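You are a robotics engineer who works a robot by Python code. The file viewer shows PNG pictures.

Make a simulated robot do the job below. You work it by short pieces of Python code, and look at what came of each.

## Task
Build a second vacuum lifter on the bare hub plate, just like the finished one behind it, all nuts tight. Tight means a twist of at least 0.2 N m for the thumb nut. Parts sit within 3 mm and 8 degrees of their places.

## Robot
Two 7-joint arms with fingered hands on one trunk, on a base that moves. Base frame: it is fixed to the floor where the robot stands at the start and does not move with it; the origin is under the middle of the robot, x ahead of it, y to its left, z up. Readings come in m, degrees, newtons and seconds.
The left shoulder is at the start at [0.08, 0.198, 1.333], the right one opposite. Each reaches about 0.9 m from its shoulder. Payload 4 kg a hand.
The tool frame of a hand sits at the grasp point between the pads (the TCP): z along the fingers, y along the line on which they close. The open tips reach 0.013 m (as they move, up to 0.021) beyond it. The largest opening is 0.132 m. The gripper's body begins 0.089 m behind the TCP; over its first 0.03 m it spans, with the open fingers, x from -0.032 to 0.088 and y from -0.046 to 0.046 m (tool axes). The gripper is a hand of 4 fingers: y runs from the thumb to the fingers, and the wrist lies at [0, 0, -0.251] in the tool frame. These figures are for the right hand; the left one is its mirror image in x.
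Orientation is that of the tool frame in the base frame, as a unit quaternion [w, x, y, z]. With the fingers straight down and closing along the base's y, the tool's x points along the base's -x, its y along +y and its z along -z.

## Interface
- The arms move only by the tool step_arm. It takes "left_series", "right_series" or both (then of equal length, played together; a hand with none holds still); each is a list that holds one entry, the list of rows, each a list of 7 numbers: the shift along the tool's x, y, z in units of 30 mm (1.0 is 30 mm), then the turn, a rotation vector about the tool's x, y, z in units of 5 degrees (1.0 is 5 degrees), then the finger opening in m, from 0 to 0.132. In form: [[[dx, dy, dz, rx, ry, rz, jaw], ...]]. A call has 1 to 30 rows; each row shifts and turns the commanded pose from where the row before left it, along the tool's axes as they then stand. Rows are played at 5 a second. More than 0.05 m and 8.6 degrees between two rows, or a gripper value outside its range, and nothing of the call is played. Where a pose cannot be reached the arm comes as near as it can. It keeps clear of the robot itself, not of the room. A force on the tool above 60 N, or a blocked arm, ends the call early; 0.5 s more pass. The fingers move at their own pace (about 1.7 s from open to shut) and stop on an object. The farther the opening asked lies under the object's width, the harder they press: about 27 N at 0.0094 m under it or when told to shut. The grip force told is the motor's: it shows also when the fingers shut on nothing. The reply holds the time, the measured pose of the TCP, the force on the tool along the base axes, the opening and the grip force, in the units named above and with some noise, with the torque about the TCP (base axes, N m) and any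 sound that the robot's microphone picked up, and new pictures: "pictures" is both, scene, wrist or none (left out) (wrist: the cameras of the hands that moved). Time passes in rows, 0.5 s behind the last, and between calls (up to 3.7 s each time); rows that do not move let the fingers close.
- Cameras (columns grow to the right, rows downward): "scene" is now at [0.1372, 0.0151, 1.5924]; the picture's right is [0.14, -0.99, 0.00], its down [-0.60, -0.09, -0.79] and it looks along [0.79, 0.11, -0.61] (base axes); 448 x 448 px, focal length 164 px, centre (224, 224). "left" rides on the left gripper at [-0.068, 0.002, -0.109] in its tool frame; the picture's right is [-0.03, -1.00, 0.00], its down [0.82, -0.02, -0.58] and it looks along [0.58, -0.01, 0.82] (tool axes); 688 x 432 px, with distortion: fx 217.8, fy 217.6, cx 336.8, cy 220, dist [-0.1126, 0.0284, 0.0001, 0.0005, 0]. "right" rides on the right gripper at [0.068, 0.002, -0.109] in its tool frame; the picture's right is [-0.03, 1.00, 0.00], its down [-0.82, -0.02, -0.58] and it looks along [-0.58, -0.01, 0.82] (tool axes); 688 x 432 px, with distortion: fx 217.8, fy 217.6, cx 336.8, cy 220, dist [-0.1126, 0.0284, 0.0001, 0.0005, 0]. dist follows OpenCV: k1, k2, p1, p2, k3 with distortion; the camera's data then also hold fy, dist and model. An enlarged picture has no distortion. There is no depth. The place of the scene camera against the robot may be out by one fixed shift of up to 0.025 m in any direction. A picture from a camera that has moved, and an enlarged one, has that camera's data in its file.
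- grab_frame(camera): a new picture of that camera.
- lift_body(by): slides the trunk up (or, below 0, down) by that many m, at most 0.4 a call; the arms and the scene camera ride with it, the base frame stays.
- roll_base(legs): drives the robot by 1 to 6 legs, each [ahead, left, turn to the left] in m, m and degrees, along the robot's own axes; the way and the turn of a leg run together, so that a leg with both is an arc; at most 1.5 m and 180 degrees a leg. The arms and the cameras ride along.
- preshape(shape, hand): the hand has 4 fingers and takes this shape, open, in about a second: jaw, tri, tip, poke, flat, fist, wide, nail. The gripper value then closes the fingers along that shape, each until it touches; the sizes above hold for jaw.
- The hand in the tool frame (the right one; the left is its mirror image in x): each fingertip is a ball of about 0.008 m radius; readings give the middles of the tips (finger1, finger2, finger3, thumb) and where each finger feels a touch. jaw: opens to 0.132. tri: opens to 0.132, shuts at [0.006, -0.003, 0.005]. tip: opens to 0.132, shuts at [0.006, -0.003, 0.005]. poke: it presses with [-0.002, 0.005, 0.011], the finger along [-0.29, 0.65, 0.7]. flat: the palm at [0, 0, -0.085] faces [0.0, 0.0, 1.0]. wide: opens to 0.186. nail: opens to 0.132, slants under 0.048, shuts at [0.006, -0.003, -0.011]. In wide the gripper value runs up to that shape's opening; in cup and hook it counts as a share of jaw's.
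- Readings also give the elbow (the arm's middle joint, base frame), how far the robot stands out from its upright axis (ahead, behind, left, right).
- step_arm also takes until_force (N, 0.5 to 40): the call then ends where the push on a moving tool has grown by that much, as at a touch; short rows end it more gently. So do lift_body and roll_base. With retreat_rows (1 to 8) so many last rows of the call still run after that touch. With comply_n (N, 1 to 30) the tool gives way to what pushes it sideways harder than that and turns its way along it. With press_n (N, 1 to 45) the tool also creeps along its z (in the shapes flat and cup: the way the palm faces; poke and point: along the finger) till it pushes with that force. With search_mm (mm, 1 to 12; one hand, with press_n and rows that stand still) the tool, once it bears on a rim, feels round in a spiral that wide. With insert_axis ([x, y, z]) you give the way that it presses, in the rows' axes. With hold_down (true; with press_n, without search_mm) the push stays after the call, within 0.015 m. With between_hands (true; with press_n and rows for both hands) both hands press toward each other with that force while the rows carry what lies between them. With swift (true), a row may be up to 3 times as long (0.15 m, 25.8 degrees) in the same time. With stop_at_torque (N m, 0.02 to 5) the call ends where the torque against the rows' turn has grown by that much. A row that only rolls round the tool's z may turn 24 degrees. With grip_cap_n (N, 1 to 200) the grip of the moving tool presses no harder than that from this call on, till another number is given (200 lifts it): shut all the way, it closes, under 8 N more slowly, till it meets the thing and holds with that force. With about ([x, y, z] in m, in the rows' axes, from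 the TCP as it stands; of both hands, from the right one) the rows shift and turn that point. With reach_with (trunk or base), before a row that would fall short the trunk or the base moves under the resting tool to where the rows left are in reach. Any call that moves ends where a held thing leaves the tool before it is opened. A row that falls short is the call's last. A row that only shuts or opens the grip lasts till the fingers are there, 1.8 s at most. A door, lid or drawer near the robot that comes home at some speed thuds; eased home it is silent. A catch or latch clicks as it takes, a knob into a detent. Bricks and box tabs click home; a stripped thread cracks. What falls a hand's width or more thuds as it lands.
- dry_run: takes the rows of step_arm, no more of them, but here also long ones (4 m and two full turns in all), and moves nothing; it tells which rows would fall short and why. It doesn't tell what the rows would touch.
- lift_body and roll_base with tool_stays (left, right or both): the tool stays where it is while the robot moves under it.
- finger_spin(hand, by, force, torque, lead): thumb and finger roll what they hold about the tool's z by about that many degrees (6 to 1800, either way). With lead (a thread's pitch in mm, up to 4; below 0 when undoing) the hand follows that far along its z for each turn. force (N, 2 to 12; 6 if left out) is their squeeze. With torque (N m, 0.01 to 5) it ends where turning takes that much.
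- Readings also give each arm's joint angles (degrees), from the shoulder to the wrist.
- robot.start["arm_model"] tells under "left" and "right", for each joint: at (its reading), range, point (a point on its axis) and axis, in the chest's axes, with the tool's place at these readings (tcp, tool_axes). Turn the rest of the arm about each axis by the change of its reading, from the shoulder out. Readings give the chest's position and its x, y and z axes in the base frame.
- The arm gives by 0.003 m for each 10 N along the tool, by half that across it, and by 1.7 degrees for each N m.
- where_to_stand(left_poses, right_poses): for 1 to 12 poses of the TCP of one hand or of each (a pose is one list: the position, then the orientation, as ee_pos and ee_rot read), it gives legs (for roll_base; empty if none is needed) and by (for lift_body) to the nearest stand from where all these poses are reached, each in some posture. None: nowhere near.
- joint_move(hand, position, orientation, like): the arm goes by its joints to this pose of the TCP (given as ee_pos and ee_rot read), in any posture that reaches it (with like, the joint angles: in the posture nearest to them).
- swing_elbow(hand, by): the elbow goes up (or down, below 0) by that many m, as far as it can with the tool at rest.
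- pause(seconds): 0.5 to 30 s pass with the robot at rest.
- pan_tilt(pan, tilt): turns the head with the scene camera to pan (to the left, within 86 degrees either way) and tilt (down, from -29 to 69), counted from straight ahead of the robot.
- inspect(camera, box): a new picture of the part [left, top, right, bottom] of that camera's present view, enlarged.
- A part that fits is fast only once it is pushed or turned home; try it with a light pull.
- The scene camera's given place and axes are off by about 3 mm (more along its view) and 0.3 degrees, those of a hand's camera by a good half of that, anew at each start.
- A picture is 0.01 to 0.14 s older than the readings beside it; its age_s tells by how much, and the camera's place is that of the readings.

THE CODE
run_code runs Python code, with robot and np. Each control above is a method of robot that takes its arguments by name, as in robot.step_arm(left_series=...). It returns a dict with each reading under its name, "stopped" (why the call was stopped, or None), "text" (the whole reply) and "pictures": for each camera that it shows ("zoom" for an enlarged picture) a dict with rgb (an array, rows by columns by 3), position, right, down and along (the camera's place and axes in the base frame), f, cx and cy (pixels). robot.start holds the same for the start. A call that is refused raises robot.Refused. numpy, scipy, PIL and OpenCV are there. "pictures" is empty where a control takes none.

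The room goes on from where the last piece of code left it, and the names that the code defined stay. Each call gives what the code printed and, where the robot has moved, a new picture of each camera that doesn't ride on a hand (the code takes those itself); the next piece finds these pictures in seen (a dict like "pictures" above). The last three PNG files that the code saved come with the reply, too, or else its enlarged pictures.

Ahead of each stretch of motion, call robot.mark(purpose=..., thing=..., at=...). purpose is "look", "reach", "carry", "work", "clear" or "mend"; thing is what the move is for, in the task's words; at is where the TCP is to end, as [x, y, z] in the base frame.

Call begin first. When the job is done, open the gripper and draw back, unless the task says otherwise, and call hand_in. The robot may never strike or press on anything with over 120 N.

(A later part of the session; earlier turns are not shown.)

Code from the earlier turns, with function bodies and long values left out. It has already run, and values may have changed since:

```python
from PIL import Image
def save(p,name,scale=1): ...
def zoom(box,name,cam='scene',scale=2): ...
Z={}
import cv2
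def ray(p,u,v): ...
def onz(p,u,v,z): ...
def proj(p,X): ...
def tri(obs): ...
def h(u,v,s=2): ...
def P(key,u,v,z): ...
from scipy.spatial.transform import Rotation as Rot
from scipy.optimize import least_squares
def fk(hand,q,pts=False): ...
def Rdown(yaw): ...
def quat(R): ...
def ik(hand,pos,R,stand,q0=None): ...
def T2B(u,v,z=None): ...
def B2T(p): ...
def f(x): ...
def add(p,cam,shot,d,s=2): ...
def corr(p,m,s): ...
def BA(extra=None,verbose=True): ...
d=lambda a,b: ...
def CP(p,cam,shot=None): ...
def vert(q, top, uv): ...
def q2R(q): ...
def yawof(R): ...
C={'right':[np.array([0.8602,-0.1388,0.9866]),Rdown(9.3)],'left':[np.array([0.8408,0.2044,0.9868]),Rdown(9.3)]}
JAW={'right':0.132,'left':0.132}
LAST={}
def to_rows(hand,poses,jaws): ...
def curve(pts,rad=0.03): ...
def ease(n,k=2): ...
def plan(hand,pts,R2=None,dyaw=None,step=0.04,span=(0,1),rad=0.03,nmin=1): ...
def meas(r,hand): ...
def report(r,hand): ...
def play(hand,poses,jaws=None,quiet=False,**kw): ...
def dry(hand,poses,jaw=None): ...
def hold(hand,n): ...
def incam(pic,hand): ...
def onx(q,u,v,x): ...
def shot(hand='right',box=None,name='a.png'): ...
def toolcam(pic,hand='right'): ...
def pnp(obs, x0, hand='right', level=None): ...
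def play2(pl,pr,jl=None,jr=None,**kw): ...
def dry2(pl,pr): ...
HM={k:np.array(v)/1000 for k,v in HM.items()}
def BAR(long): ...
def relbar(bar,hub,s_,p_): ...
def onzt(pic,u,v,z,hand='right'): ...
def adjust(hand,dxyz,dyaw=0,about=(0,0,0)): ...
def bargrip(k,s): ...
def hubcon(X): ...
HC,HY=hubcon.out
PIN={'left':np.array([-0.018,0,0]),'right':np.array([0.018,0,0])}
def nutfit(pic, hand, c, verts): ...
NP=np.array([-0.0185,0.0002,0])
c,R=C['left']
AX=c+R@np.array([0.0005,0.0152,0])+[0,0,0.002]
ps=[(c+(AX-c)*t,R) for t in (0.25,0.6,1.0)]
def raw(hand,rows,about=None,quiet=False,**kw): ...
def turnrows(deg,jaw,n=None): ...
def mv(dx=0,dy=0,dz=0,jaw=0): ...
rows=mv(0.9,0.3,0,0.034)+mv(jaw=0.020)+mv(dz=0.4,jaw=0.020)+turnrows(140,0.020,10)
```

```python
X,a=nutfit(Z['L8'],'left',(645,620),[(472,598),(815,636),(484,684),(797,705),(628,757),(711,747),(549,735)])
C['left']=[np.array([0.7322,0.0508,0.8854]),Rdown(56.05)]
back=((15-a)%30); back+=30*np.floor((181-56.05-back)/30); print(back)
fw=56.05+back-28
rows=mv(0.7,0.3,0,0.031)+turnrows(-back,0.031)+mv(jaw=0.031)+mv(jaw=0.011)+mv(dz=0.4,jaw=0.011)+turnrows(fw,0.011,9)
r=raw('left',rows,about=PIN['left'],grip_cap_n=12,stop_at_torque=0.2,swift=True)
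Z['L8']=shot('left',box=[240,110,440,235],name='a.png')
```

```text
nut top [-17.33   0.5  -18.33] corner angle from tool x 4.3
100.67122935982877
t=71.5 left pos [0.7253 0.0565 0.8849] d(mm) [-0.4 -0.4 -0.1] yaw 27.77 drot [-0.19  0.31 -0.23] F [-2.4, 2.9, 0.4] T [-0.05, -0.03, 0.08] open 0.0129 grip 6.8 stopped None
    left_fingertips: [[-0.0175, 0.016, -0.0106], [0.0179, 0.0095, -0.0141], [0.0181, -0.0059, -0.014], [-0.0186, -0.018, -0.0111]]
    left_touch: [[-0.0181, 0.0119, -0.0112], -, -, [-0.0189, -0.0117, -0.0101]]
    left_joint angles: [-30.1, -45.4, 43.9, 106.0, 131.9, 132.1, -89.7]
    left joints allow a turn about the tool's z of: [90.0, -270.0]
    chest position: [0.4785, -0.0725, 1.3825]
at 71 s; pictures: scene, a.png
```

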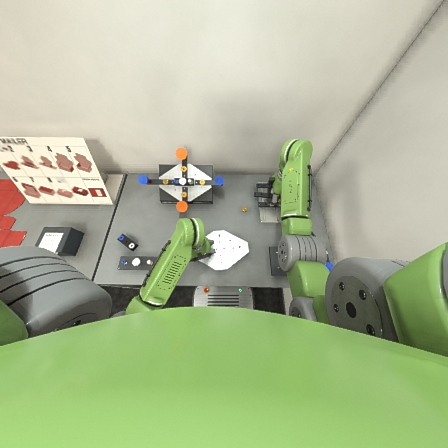

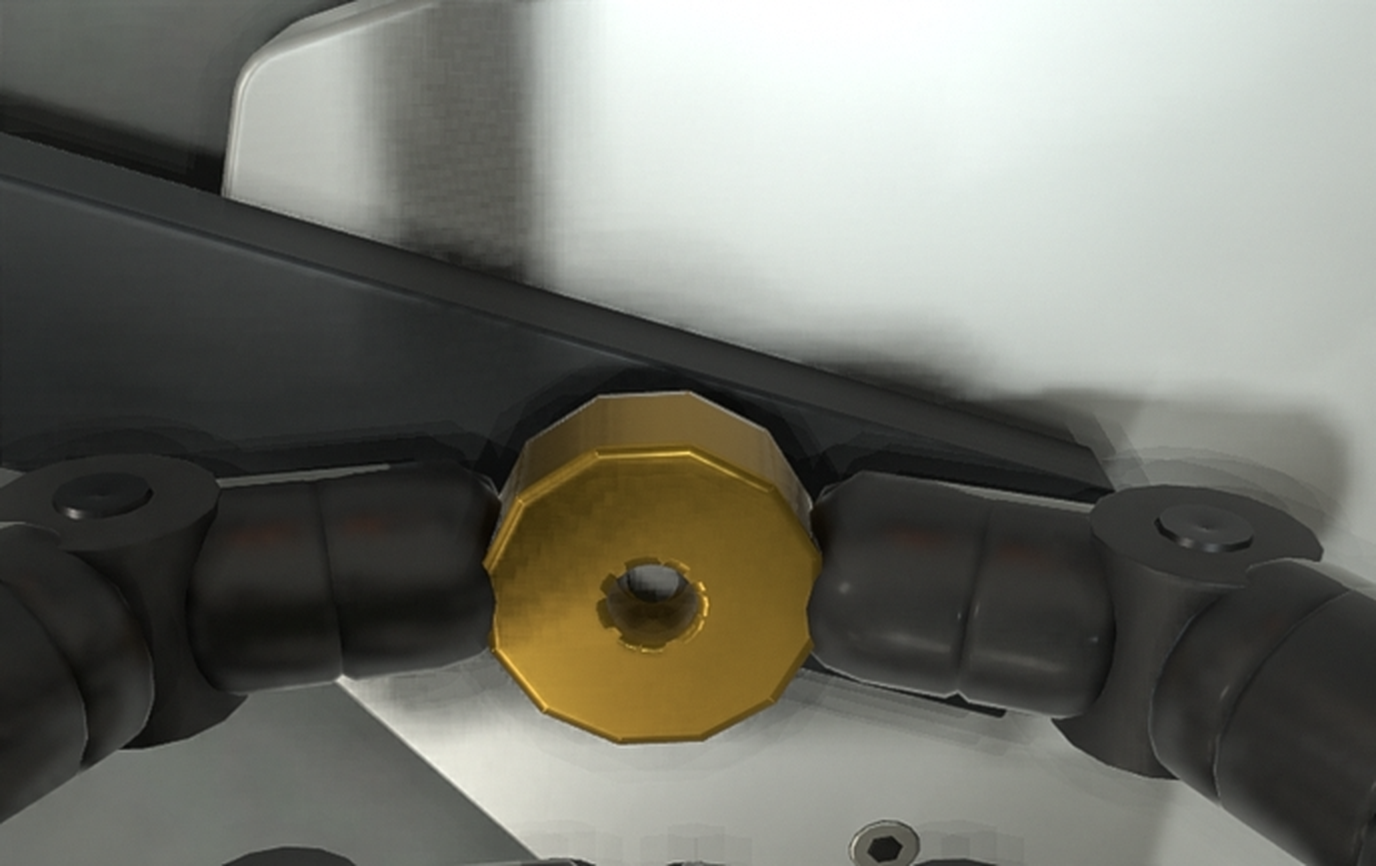

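```python
def cycle(hand,back=150,fw=150,d=(0,0,0.42),grip=0.010,opn=0.031,cap=12,tq=0.2,quiet=False):
    rows=mv(jaw=opn); tb=turnrows(-back,opn); tb[0][:3]=[d[0]/30,d[1]/30,0]; rows+=tb+mv(jaw=opn)+mv(jaw=grip)
    tf=turnrows(fw,grip,int(np.ceil(fw/20))+1)
    for rw in tf: rw[2]=d[2]/30/len(tf)
    r=raw(hand,rows+tf,about=PIN[hand],grip_cap_n=cap,stop_at_torque=tq,swift=True,quiet=True)
    if not quiet:
        p,R=meas(r,hand); print(r['t'],'z',p[2],'yaw',round(yawof(R),1),'Ftool',(R.T@r[hand+'_ft_force']).round(1),'Tz',r[hand+'_ft_torque'][2],'grip',r[hand+'_grasp_force'],r[hand+'_opening'],r['stopped'],[l for l in r['text'].split('\n') if 'sound' in l or 'heard' in l])
    return r
for i in range(4):
    r=cycle('left',back=153 if i==0 else 150,fw=153 if i==0 else 150)
    if r['stopped']: break
report(r,'left')
Z['L8']=shot('left',box=[240,110,440,235],name='a.png')
```

```text
77.3 z 0.8839 yaw 28.0 Ftool [-2.6  0.1 -0.3] Tz -0.01 grip 11.9 0.0138 None []
83.1 z 0.8864 yaw 27.8 Ftool [1.1 1.  0. ] Tz 0.02 grip 10.0 0.0133 None []
89.0 z 0.8855 yaw 27.9 Ftool [-1.7 -0.2  1.8] Tz 0.0 grip 8.3 0.0128 None []
94.9 z 0.8852 yaw 27.9 Ftool [ 0.6 -0.6 -1.4] Tz 0.01 grip 3.1 0.0129 None []
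t=94.9 left pos [0.7255 0.0562 0.8852] d(mm) [-0.2 -0.7  1.9] yaw 27.88 drot [-0.19  0.31 -0.12] F [-0.2, -0.8, 1.4] T [0.02, 0.02, 0.01] open 0.0129 grip 3.1 stopped None
    left_fingertips: [[-0.0178, 0.0182, -0.0107], [0.0174, 0.0086, -0.0133], [0.0176, -0.0097, -0.0141], [-0.0187, -0.0176, -0.0104]]
    left_touch: [[-0.0176, 0.0124, -0.0107], -, -, [-0.0191, -0.0118, -0.0104]]
    left_joint angles: [-30.1, -45.6, 43.9, 106.0, 132.0, 131.9, -89.5]
    left joints allow a turn about the tool's z of: [90.0, -270.0]
    chest position: [0.4779, -0.0743, 1.3834]
at 95 s; pictures: scene, a.png
```

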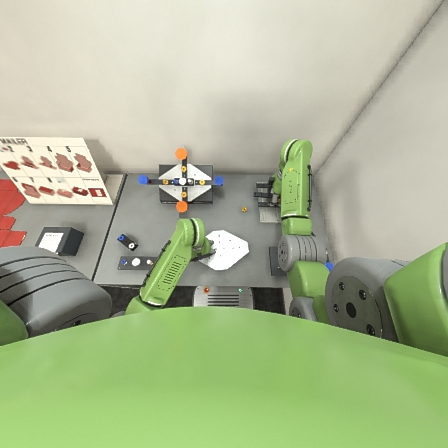

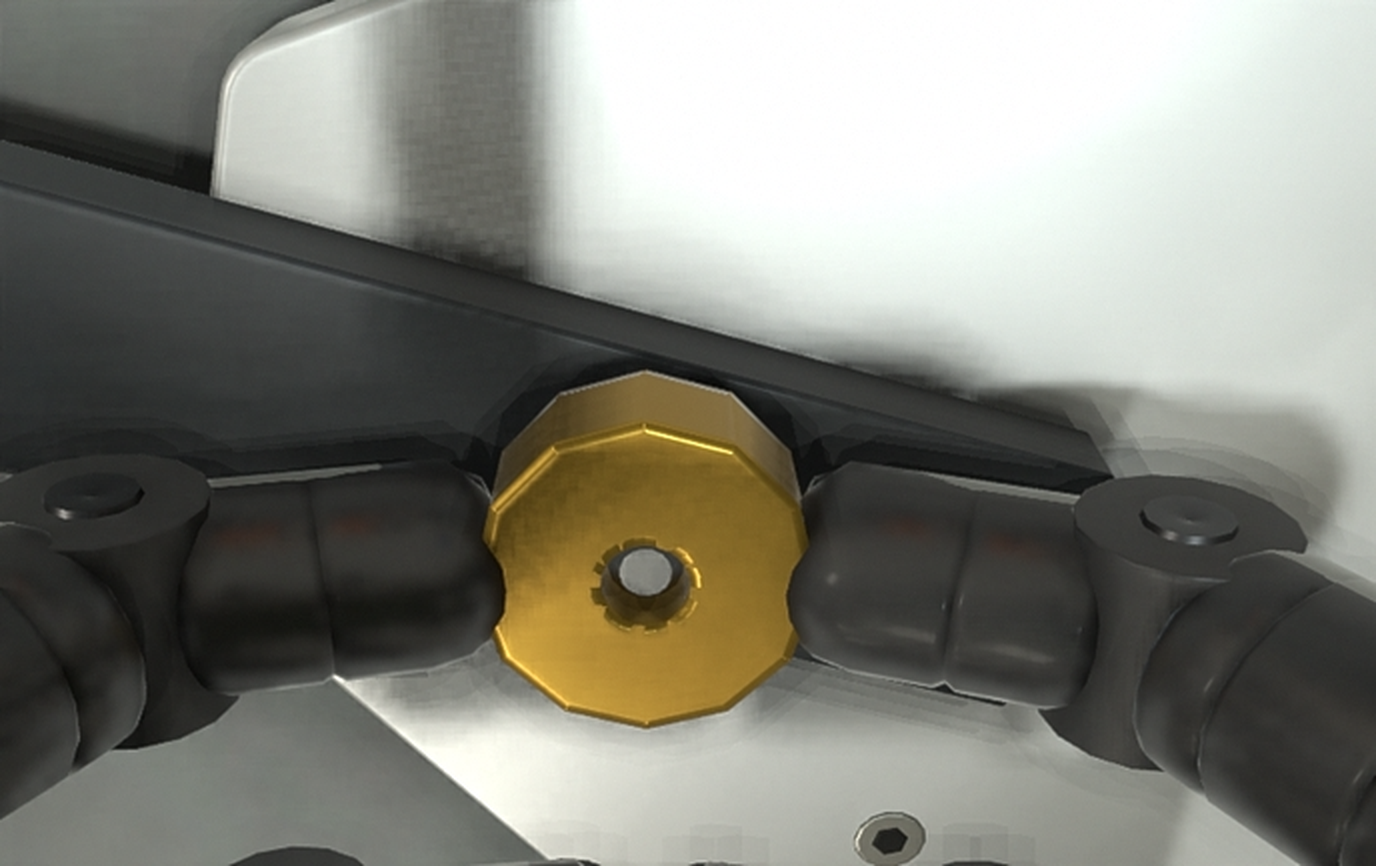

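```python
X,a=nutfit(Z['L8'],'left',(646,585),[(646,727),(566,712),(728,709),(552,448),(734,449),(644,426),(492,511),(800,512)])
print('stud',vert(toolcam(Z['L8'],'left'),X,h(646,573))*1000)
print(robot.dry_run(left_series=[[[0,0,0,0,0,0,0.01]]])['text'])
print(robot.dry_run(left_series=[[[0,0,-0.004,0,0,0,0.01]]*30])['text'])
print(robot.dry_run(left_series=[[[0,0,-0.0017,0,0,0,0.01]]*30])['text'])
```

```text
nut top [-17.29   0.51 -12.87] corner angle from tool x -1.7
stud [-17.2919   0.5446 -10.9165]
every row is in reach
left fingertips at the last pose, as now bent (base frame): [[0.732, 0.08, 0.896], [0.705, 0.056, 0.898], [0.713, 0.04, 0.899], [0.75, 0.05, 0.895]]
every row is in reach
left fingertips at the last pose, as now bent (base frame): [[0.732, 0.08, 0.899], [0.705, 0.056, 0.901], [0.713, 0.04, 0.902], [0.75, 0.05, 0.898]]
every row is in reach
left fingertips at the last pose, as now bent (base frame): [[0.732, 0.08, 0.899], [0.705, 0.056, 0.901], [0.713, 0.04, 0.902], [0.75, 0.05, 0.898]]
at 95 s; pictures: scene
```

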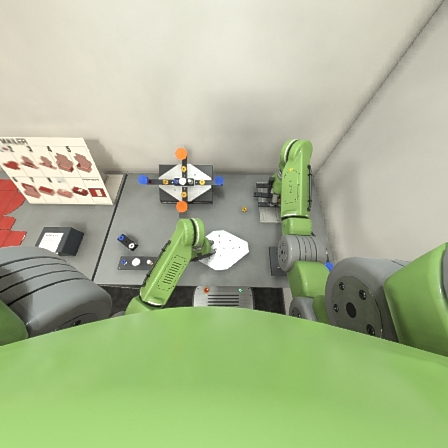

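```python
C['left'][0][2]=0.8853
def cycle(hand,back=150,fw=150,d=(0,0,0.6),grip=0.008,opn=0.031,cap=12,tq=0.2,nf=None,quiet=False):
    rows=mv(jaw=opn); tb=turnrows(-back,opn); tb[0][:2]=[d[0]/30,d[1]/30]; tb[len(tb)//2][2]=d[2]/30; rows+=tb+mv(jaw=opn)+mv(jaw=grip)
    tf=turnrows(fw,grip,nf or int(np.ceil(fw/20))+1)
    r=raw(hand,rows+tf,about=PIN[hand],grip_cap_n=cap,stop_at_torque=tq,swift=True,quiet=True)
    p,R=meas(r,hand)
    if r['stopped']: C[hand]=[p,Rdown(yawof(R))]
    if not quiet: print(r['t'],'z',p[2],'yaw',round(yawof(R),1),'Ftool',(R.T@r[hand+'_ft_force']).round(1),'Tz',r[hand+'_ft_torque'][2],'grip',r[hand+'_grasp_force'],r[hand+'_opening'],r['stopped'],[l for l in r['text'].split('\n') if 'sound' in l or 'heard' in l])
    return r
for i in range(4):
    r=cycle('left',back=137 if i==0 else 150,fw=137 if i==0 else 150,d=(0,0,4.5 if i==0 else 0.4),tq=0.15)
    if r['stopped']: break
report(r,'left')
Z['L8']=shot('left',box=[240,110,440,235],name='a.png')
```

```text
100.2 z 0.8815 yaw 27.8 Ftool [-2.4 -4.8  0.1] Tz -0.11 grip 11.4 0.0132 None []
110.4 z 0.879 yaw 136.1 Ftool [ 0.7  5.7 -0.8] Tz -0.13 grip 11.7 0.0241 stopped in row 16 (left hand): the torque grew by the amount asked; the commanded pose is now the measured one []
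t=110.4 left pos [0.7508 0.0494 0.879 ] d(mm) [0. 0. 0.] yaw 136.10 drot [-0.04  0.51 -0.  ] F [-3.4, -4.6, 0.8] T [0.08, 0.0, -0.13] open 0.0241 grip 11.7 stopped stopped in row 16 (left hand): the torque grew by the amount asked; the commanded pose is now the measured one
    left_fingertips: [[-0.0183, 0.0172, -0.0115], [0.0183, 0.0222, -0.0102], [0.0175, -0.0148, -0.0143], [-0.0181, -0.0198, -0.0116]]
    left_touch: [[-0.0173, 0.0124, -0.0098], [0.0148, 0.0159, -0.0024], -, [-0.0199, -0.0151, -0.0123]]
    left_joint angles: [-29.5, -30.8, 28.2, 110.7, 126.9, 139.3, 13.0]
    left joints allow a turn about the tool's z of: [200.0, -160.0]
    chest position: [0.477, -0.0745, 1.3822]
    stopped in row 16 (left hand): the torque grew by the amount asked; the commanded pose is now the measured one
at 110 s; pictures: scene, a.png
```

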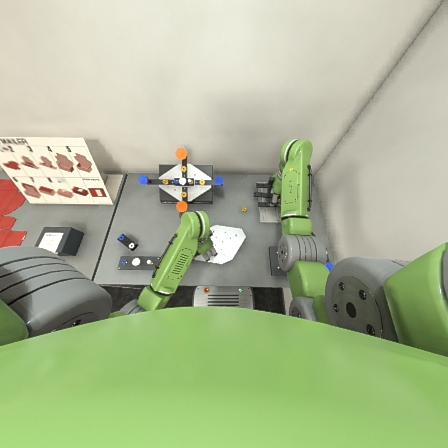

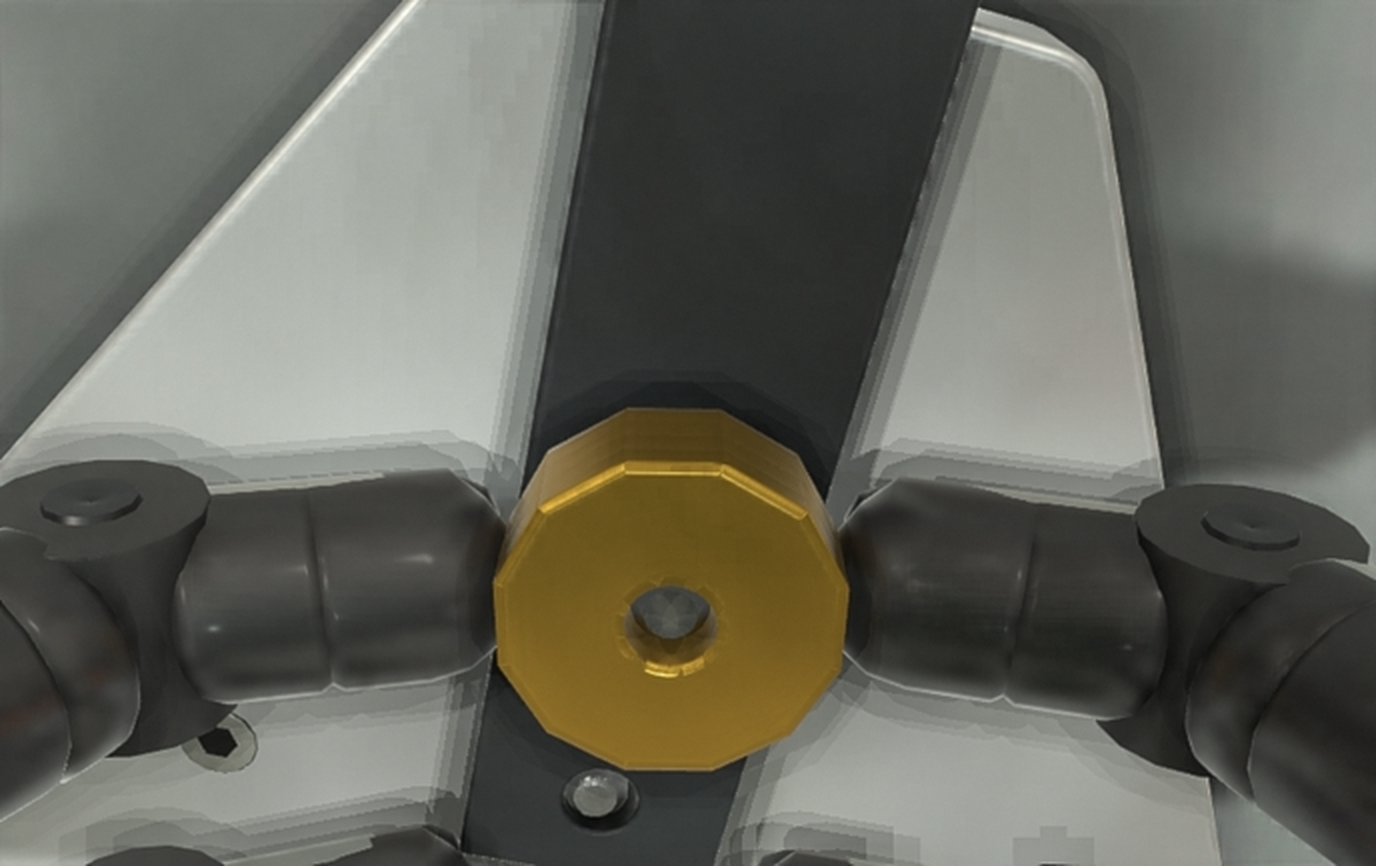

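```python
L9=shot('left',name='a.png'); Z['S9']=zoom([170,200,270,300],'b.png')
print(LAST['r']['text'])
```

```text
t: 110.4
left_ee_pos: [0.7508, 0.0494, 0.879]
left_ee_rot: [0.002, 0.928, -0.374, -0.004]
left_ft_force: [-3.4, -4.6, 0.8]
left_ft_torque: [0.08, 0.0, -0.13]
left_opening: 0.0241
left_grasp_force: 11.7
left_shape: nail
left_fingertips: [[-0.0183, 0.0172, -0.0115], [0.0183, 0.0222, -0.0102], [0.0175, -0.0148, -0.0143], [-0.0181, -0.0198, -0.0116]]
left_touch: [[-0.0173, 0.0124, -0.0098], [0.0148, 0.0159, -0.0024], -, [-0.0199, -0.0151, -0.0123]]
left_joint angles: [-29.5, -30.8, 28.2, 110.7, 126.9, 139.3, 13.0]
left_elbow: [0.4718, 0.1527, 1.071]
right_ee_pos: [1.0117, -0.2213, 0.9468]
right_ee_rot: [0.0, 0.759, -0.651, -0.001]
right_ft_force: [0.9, -0.1, 0.2]
right_ft_torque: [0.01, 0.01, 0.0]
right_opening: 0.0322
right_grasp_force: 0.1
right_shape: jaw
right_fingertips: [[0.018, 0.0247, 0.0062], [-0.0172, 0.0253, 0.0048], [-0.0175, -0.0243, 0.0049], [0.0176, -0.0254, 0.005]]
right_joint angles: [4.8, -12.3, 66.5, 51.6, 130.3, 134.2, -54.0]
right_elbow: [0.7079, -0.2447, 1.1474]
left joints allow a turn about the tool's z of: [200.0, -160.0]
trunk travel left (down, up): [-0.792, 0.048]
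robot x, y, heading: [0.4744, -0.0752, 9.4]
stands out: [0.568, 0.275, 0.317, 0.328]
chest position: [0.477, -0.0745, 1.3822]
chest axes: [[0.9869, 0.1611, -0.0008], [-0.1611, 0.9869, 0.0004], [0.0008, -0.0003, 1.0]]
head pan, tilt: [0.0, 66.0]
stopped in row 16 (left hand): the torque grew by the amount asked; the commanded pose is now the measured one
at 110 s; pictures: a.png, b.png
```

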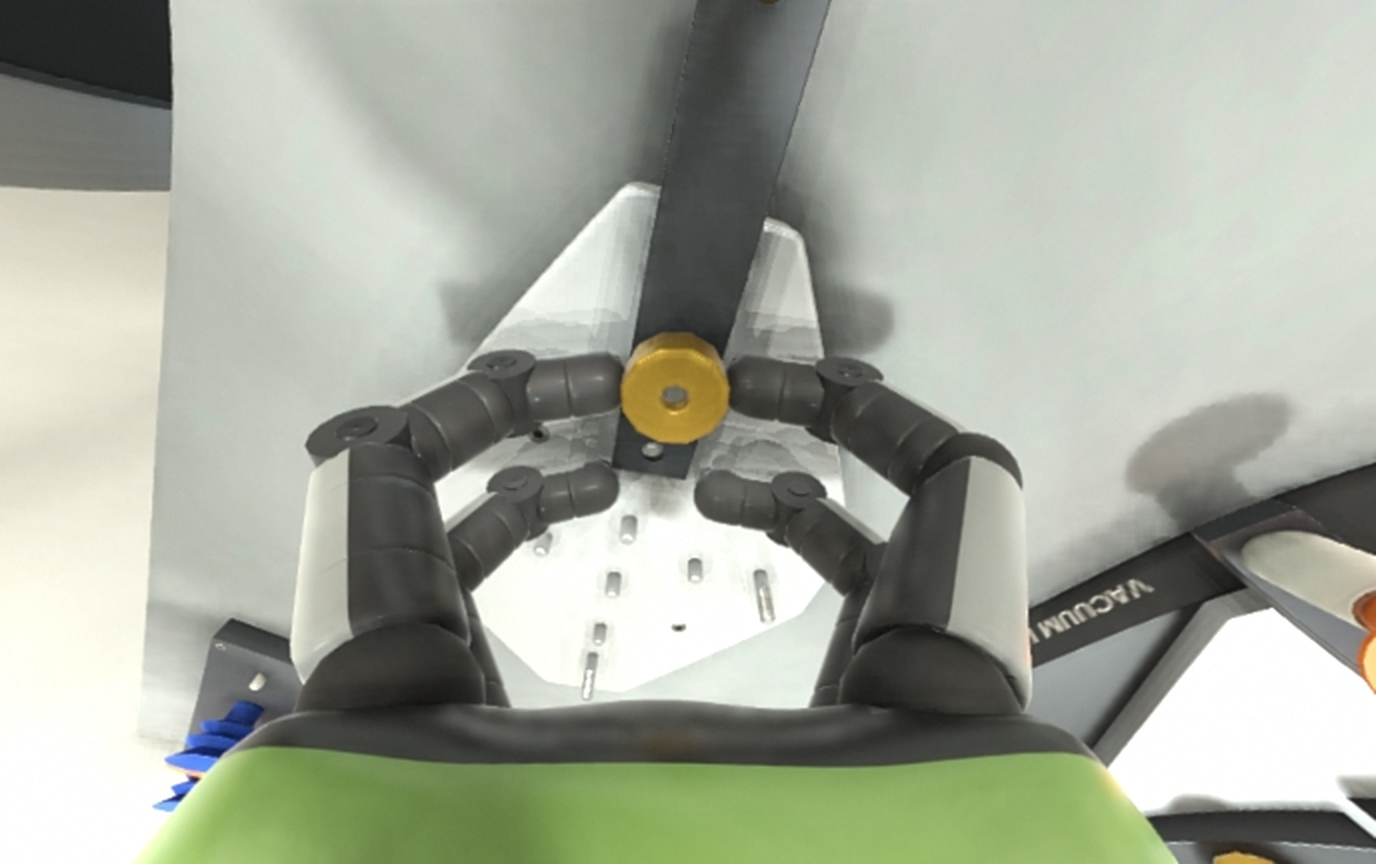

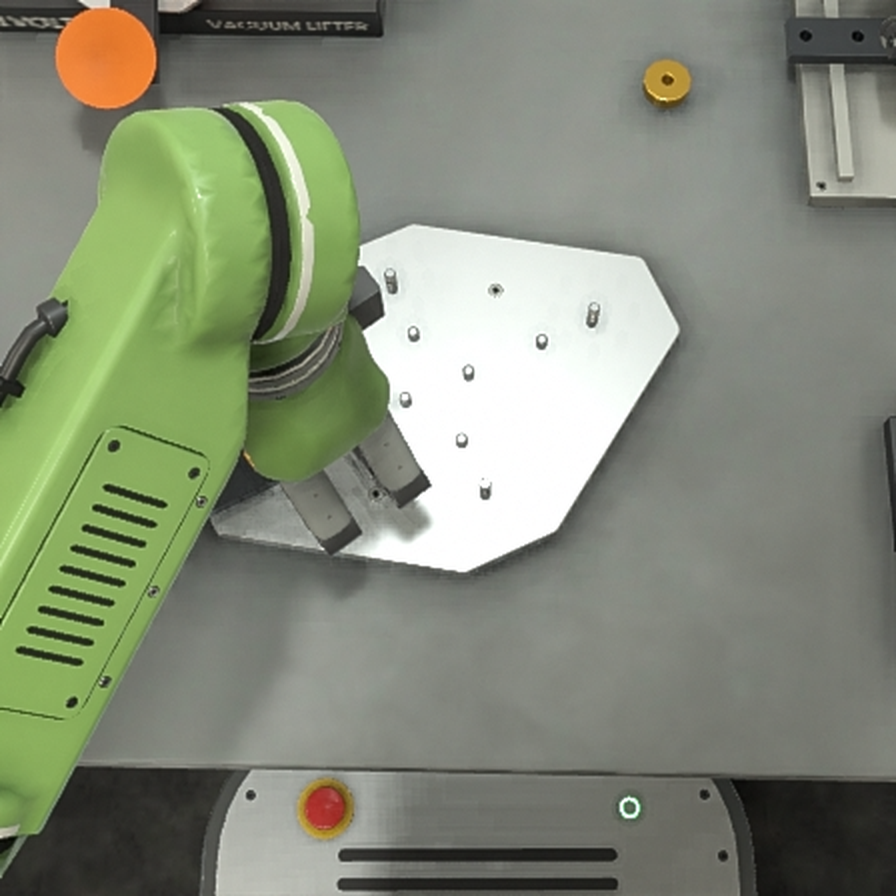

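```python
Z['L9']=shot('left',box=[240,245,420,358],name='a.png')
q=CP(Z['S9'],'scene')
sc=dict(sB=(390,275),pB=(413,331),scrB=(495,290),sR=(594,309),pR=(542,339),cR=(468,370),cL=(405,398),pF=(461,438),sF=(485,486),scrF=(377,493))
def hubworld(q,obs,z=None):
    def f(x): 
        R=Rot.from_euler('z',x[2],degrees=True).as_matrix()
        return np.concatenate([proj(q,np.r_[x[:2],HC[2]]+R@HM[k])[0]-h(*uv) for k,uv in obs.items()])
    s=least_squares(f,[HC[0],HC[1],HY],x_scale=[.001,.001,1]); print('hub world',s.x,'rms',np.sqrt(np.mean(s.fun**2)).round(2)); return s.x
hubworld(q,sc); HC0,HY0=HC.copy(),HY
```

```text
hub world [ 0.7851 -0.0087 33.2922] rms 0.37
at 110 s; pictures: a.png
```

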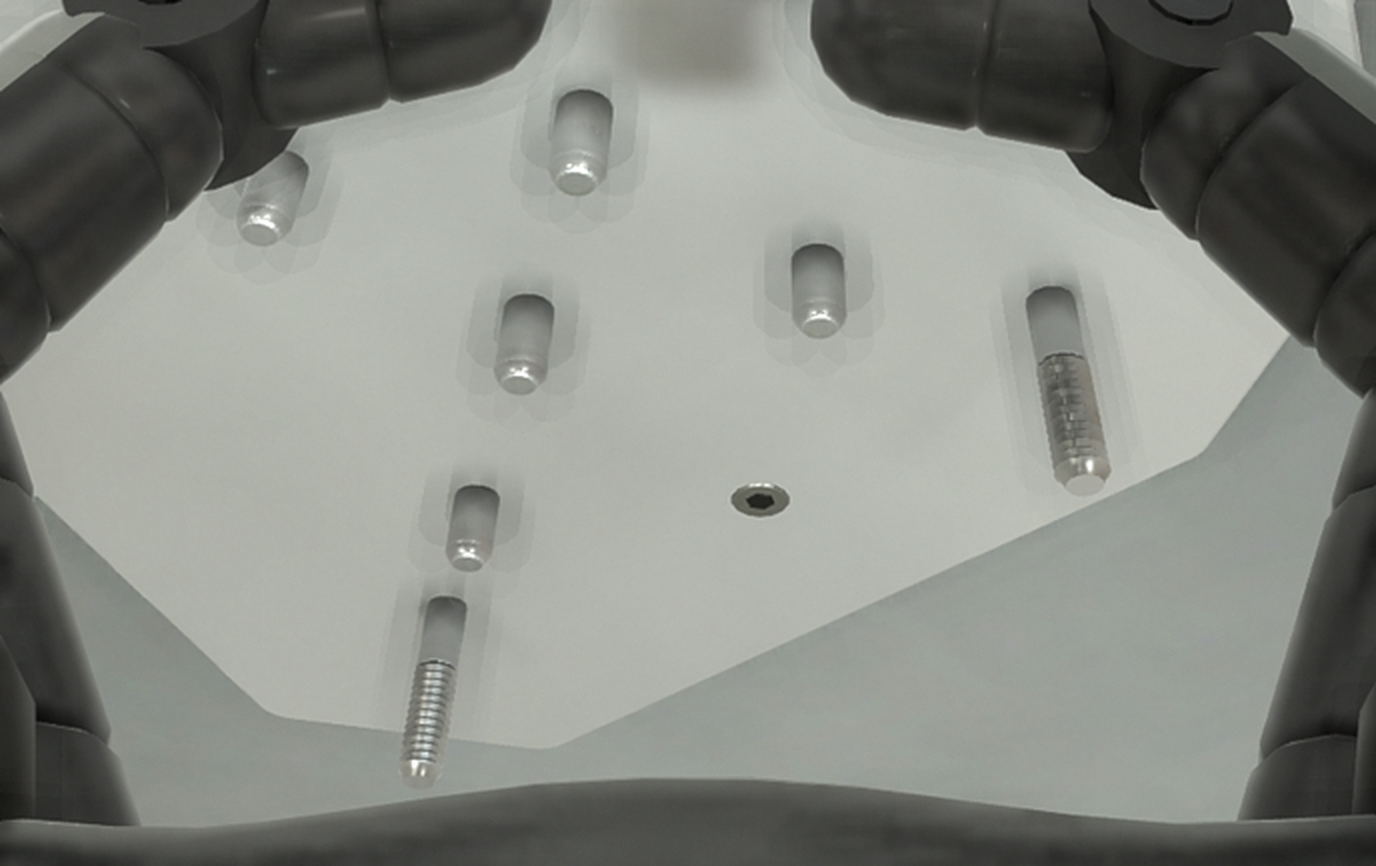

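```python
ho=[(Z['L9'],HM[k],*uv) for k,uv in dict(cL=(576,183),cR=(520,384),pF=(260,236),pB=(819,328),sB=(1084,484),scrB=(760,499),pR=(468,564),sR=(419,780)).items()]+[(Z['L8'],HM['scrF'],219,741),(Z['L8'],HM['pL'],596,795)]
hub=pnp(ho,[0.07,0.01,0.003,-100],'left',level=0.004)
print('stud top',(hub[0]+hub[1]@HM['sL'])*1000,'bar top',(hub[0]+hub[1]@np.array([0,0.085,0.01]))*1000)
X,a=nutfit(Z['L8'],'left',(671,625),[(494,584),(848,589),(498,667),(844,670),(622,770),(713,771),(546,737),(789,738)])
q=toolcam(Z['L8'],'left'); tp=onzt(Z['L8'],674,466,X[2]+0.0004,'left'); print('nut bottom',vert(q,tp,h(672,408))*1000)
print('stud in nut',vert(q,X,h(671,612))*1000)
```

```text
pnp [64.93 17.36  3.65] yaw,tilt [-102.88   -0.01    0.05] rms 1.0
stud top [-17.9527  -1.5932 -18.2649] bar top [-17.9415  -1.5903  -6.265 ]
nut top [-19.52  -1.35 -22.79] corner angle from tool x 14.2
nut bottom [-31.1673  -1.0606 -12.2775]
stud in nut [-19.519   -1.3437 -20.9411]
at 110 s; pictures: none, as the robot has not moved
```

```python
def overlay(pic,q,polys,name,s=2):
    im=cv2.resize(pic['rgb'],None,fx=s,fy=s,interpolation=cv2.INTER_LANCZOS4).copy()
    for P_,col in polys:
        uv=(proj(q,np.array(P_))+0.5)*s-0.5
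        if len(uv)==1: cv2.drawMarker(im,tuple(int(round(x)) for x in uv[0]),col,cv2.MARKER_CROSS,14,1)
        else: cv2.polylines(im,[np.round(uv*16).astype(np.int32)],True,col,1,cv2.LINE_AA,4)
    Image.fromarray(im).save(name)
def ring(O,R,c,r,n=32,a0=0): 
    t=np.radians(a0)+np.arange(n)*2*np.pi/n
    return O+(np.array(c)+np.stack([r*np.cos(t),r*np.sin(t),0*t],1))@R.T
O,Rh=hub
S=O+Rh@HM['sL']
from scipy.optimize import brentq
zt_=brentq(lambda z: onzt(Z['L8'],671,625,z,'left')[0]-S[0],-0.05,0.02); print('top by axis',zt_)
Xc=onzt(Z['L8'],671,625,zt_,'left')
print('radii',[round(np.linalg.norm(onzt(Z['L8'],*v,zt_+0.0004,'left')[:2]-Xc[:2])*1000,2) for v in [(494,584),(848,589),(498,667),(844,670),(622,770),(713,771),(546,737),(789,738)]])
barp=[O+Rh@np.array(p) for p in [(-.012,.048,.0095),(.012,.048,.0095),(.012,.15,.0095),(-.012,.15,.0095)]]
polys=[(barp,(255,0,0)),(ring(O,Rh,(0,.057,.010),.0039),(255,0,0)),(ring(O,Rh,HM['sL'],.002),(0,255,0)),(ring(O,Rh,HM['pL'],.0017),(0,255,0)),(ring(O,Rh,HM['scrF'],.0035),(0,255,0)),
 (ring(Xc,np.eye(3),(0,0,0.0004),.013,12,14.2),(0,255,255)),(ring(Xc,np.eye(3),(0,0,0.0116),.013,12,14.2),(255,0,255))]
overlay(Z['L8'],toolcam(Z['L8'],'left'),polys,'a.png')
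q=CP(Z['r2'],'right','R0'); T=onz(q,*h(853,269),HC[2]); print('hub thickness',T[2]-vert(q,T,h(838,207))[2])
```

```text
top by axis -0.020043712980534294
radii [np.float64(12.93), np.float64(12.85), np.float64(13.3), np.float64(13.37), np.float64(13.64), np.float64(13.59), np.float64(13.83), np.float64(13.51)]
hub thickness 0.011067427217336334
at 110 s; pictures: a.png
```

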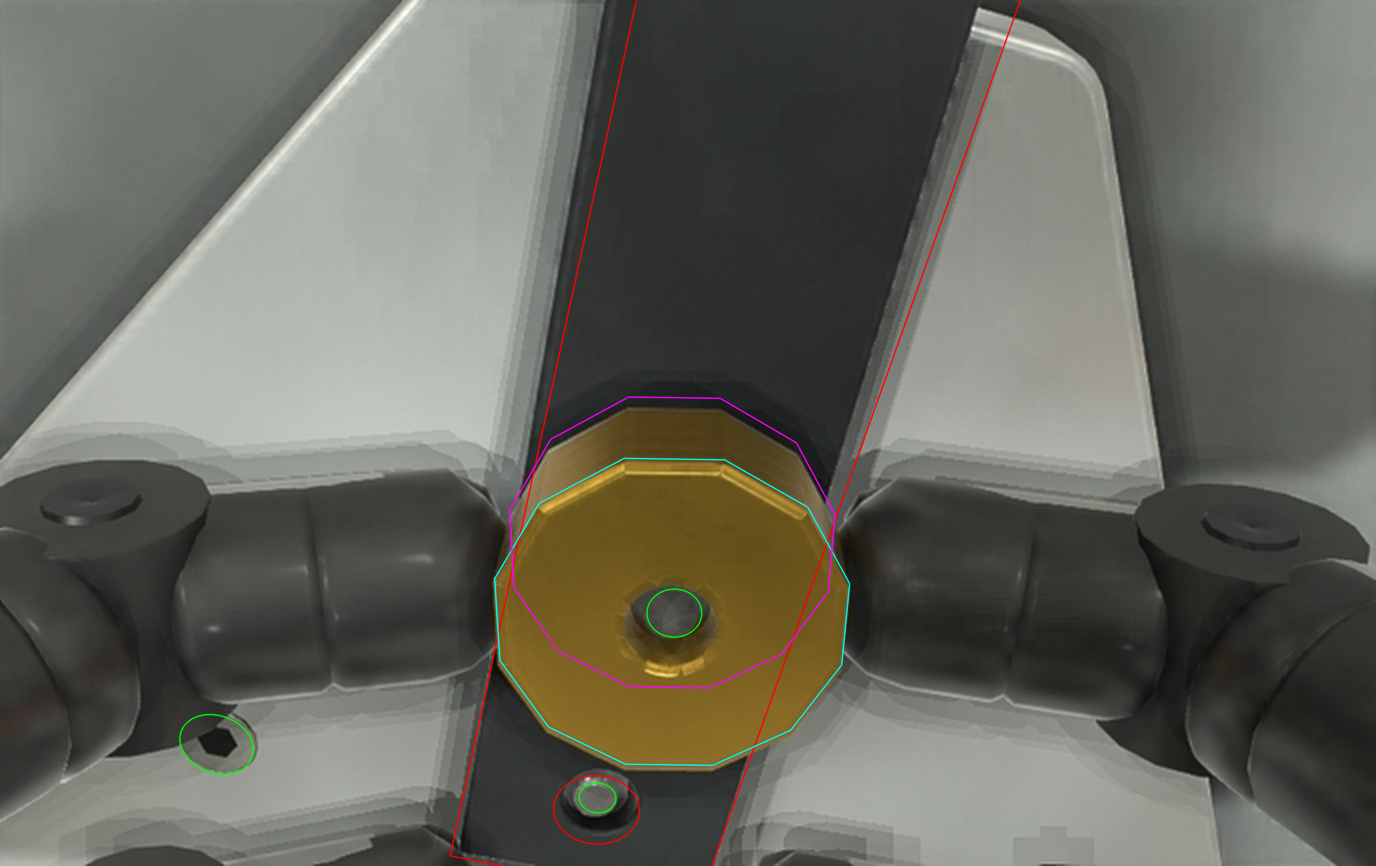

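```python
robot.mark(purpose='work',thing='thumb nut',at=[0.742,0.065,0.882])
r=raw('left',mv(0,-0.7,-1.5,0.031)+mv(0,0,-1.7,0.031)+mv(jaw=0.031),about=PIN['left'])
Z['L8']=shot('left',box=[240,110,440,235],name='a.png')
```

```text
t=111.5 left pos [0.7527 0.0501 0.8805] d(mm) [ 1.4  0.2 -1.7] yaw 135.70 drot [-0.02  0.26 -0.41] F [-0.8, 0.1, 0.4] T [0.01, 0.0, -0.03] open 0.0286 grip 0.1 stopped None
    left_fingertips: [[-0.0178, 0.0215, -0.0123], [0.018, 0.0248, -0.0103], [0.0185, -0.0173, -0.0141], [-0.0185, -0.0232, -0.0113]]
    left_touch: [[-0.0175, 0.0138, -0.012], -, -, -]
    left_joint angles: [-29.2, -31.1, 28.9, 110.9, 126.3, 139.8, 11.9]
    left joints allow a turn about the tool's z of: [200.0, -160.0]
    chest position: [0.4782, -0.0728, 1.382]
at 111 s; pictures: scene, a.png
```

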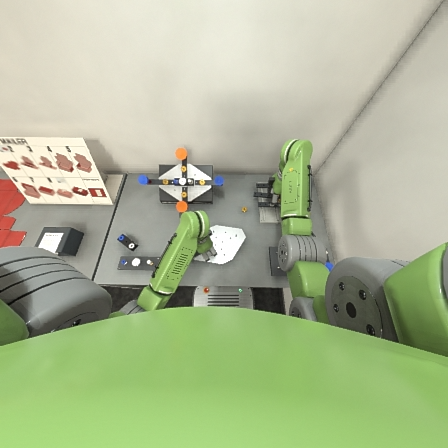

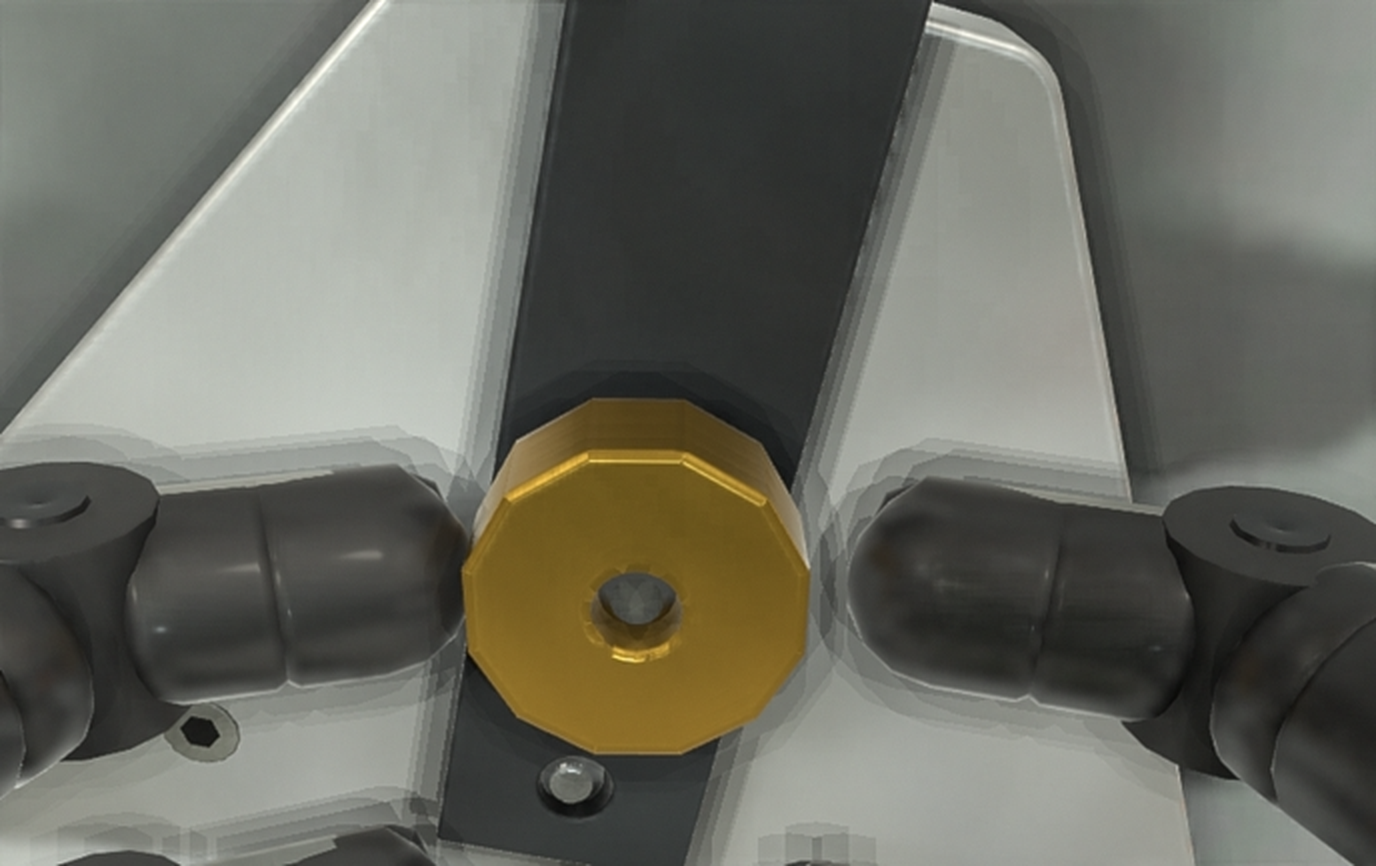

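```python
def cycle(hand,back=150,fw=150,d=(0,0,0.4),grip=0.006,opn=0.038,cap=12,tq=0.2,nf=None,quiet=False,pre=2):
    rows=mv(jaw=opn)*pre; tb=turnrows(-back,opn); tb[0][:2]=[d[0]/30,d[1]/30]; tb[0 if d[2]<0 else len(tb)//2][2]=d[2]/30; rows+=tb+mv(jaw=grip)*2
    tf=turnrows(fw,grip,nf or int(np.ceil(fw/20))+1)
    r=raw(hand,rows+tf,about=PIN[hand],grip_cap_n=cap,stop_at_torque=tq,swift=True,quiet=True)
    p,R=meas(r,hand)
    if r['stopped']: C[hand]=[p,Rdown(yawof(R))]
    if not quiet: print(r['t'],'z',p[2],'yaw',round(yawof(R),1),'Ftool',(R.T@r[hand+'_ft_force']).round(1),'Tz',r[hand+'_ft_torque'][2],'grip',r[hand+'_grasp_force'],r[hand+'_opening'],r['stopped'],[l for l in r['text'].split('\n') if 'sound' in l or 'heard' in l])
    return r
r=cycle('left',back=60.5,fw=150,d=(0,0.8,-1.0),tq=0.15,pre=1,nf=11); report(r,'left')
Z['L8']=shot('left',box=[240,110,440,235],name='a.png')
```

```text
116.5 z 0.8829 yaw 46.0 Ftool [ 3.3  3.2 -1.3] Tz 0.08 grip 11.7 0.0116 None []
t=116.5 left pos [0.7255 0.0496 0.8829] d(mm) [ 0.1  0.9 -0.3] yaw 46.05 drot [ 0.03  0.51 -0.55] F [-4.6, -0.2, 1.3] T [0.03, -0.07, 0.08] open 0.0116 grip 11.7 stopped None
    left_fingertips: [[-0.0185, 0.0176, -0.0103], [0.0186, 0.0067, -0.0147], [0.0179, -0.0072, -0.0151], [-0.0182, -0.0178, -0.0102]]
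    left_touch: [[-0.0195, 0.0117, -0.0106], -, -, [-0.0172, -0.012, -0.0109]]
    left_joint angles: [-31.9, -42.9, 41.1, 106.8, 130.8, 133.5, -70.7]
    left joints allow a turn about the tool's z of: [110.0, -250.0]
    chest position: [0.4767, -0.0751, 1.383]
at 116 s; pictures: scene, a.png
```

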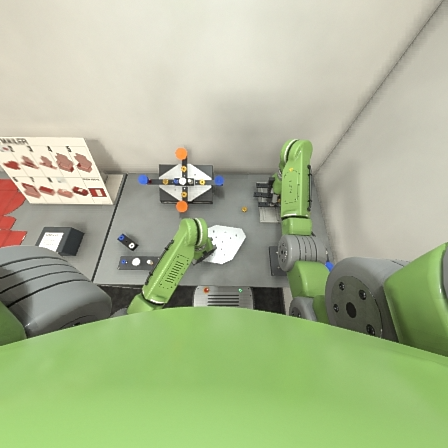

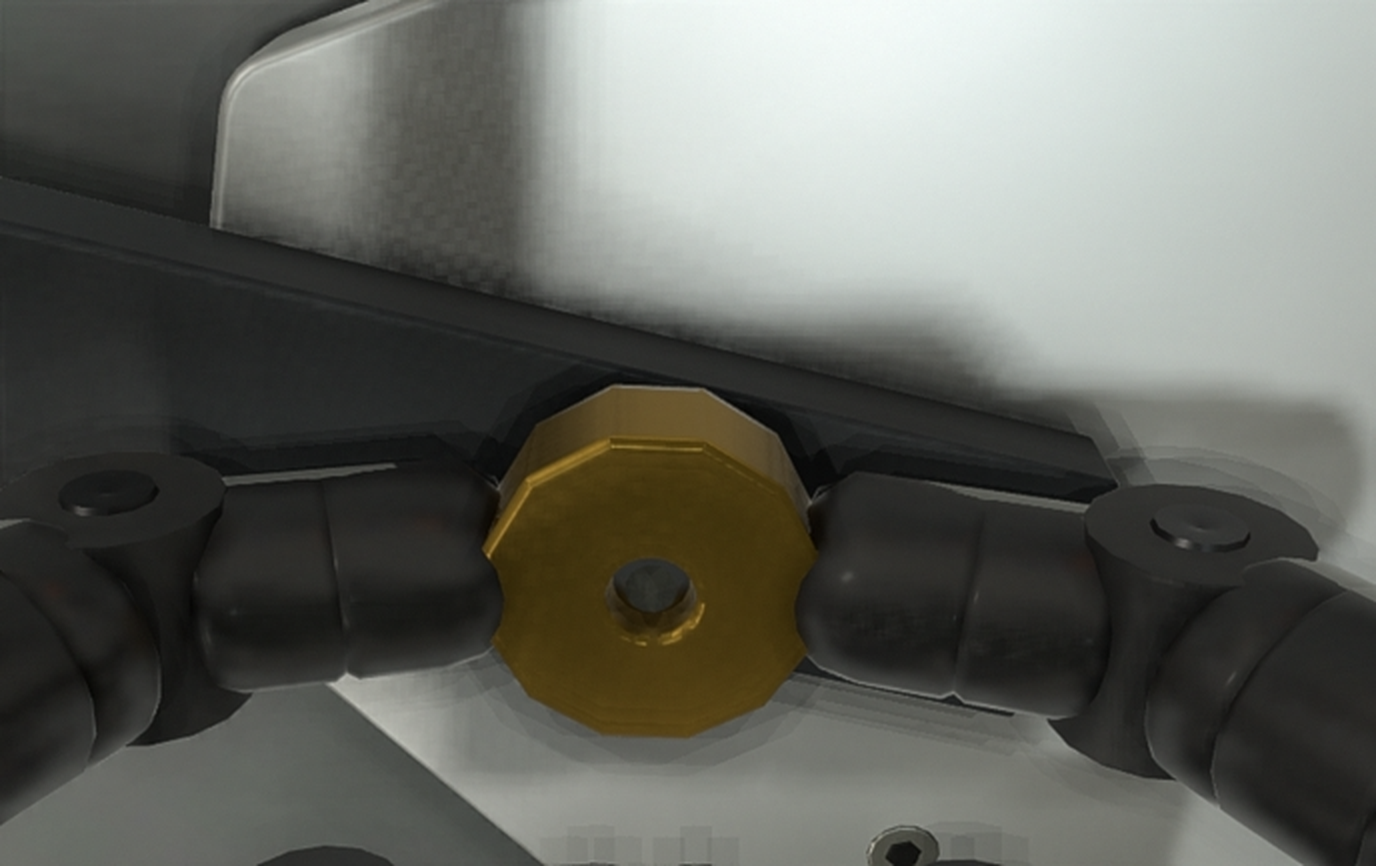

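```python
for i in range(3):
    r=cycle('left',d=(0.3,0.2,0) if i==0 else (0,0,0),tq=0.16,nf=10)
    if r['stopped']: break
report(r,'left')
Z['L8']=shot('left',box=[240,110,440,235],name='a.png')
```

```text
123.3 z 0.8824 yaw 45.8 Ftool [ 2.5  1.8 -0.4] Tz 0.08 grip 12.0 0.0125 None []
129.5 z 0.8841 yaw 46.2 Ftool [ 1.5  3.6 -0.4] Tz 0.22 grip 11.6 0.0125 None []
137.3 z 0.8848 yaw 69.8 Ftool [ 9.   5.  -0.9] Tz -0.1 grip 11.9 0.0106 stopped in row 22 (left hand): the torque grew by the amount asked; the commanded pose is now the measured one []
t=137.3 left pos [0.7302 0.0425 0.8848] d(mm) [0. 0. 0.] yaw 69.80 drot [0.21 0.7  0.  ] F [-7.8, -6.7, 1.0] T [0.09, -0.14, -0.1] open 0.0106 grip 11.9 stopped stopped in row 22 (left hand): the torque grew by the amount asked; the commanded pose is now the measured one
    left_fingertips: [[-0.0183, 0.0158, -0.0097], [0.0178, 0.0057, -0.014], [0.0183, -0.0055, -0.0134], [-0.0182, -0.0182, -0.0108]]
    left_touch: [[-0.0197, 0.0107, -0.0092], -, -, [-0.02, -0.0142, -0.011]]
    left_joint angles: [-32.7, -39.5, 37.7, 108.0, 129.2, 135.9, -47.7]
    left joints allow a turn about the tool's z of: [130.0, -230.0]
    chest position: [0.4776, -0.0752, 1.3845]
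    stopped in row 22 (left hand): the torque grew by the amount asked; the commanded pose is now the measured one
at 137 s; pictures: scene, a.png
```

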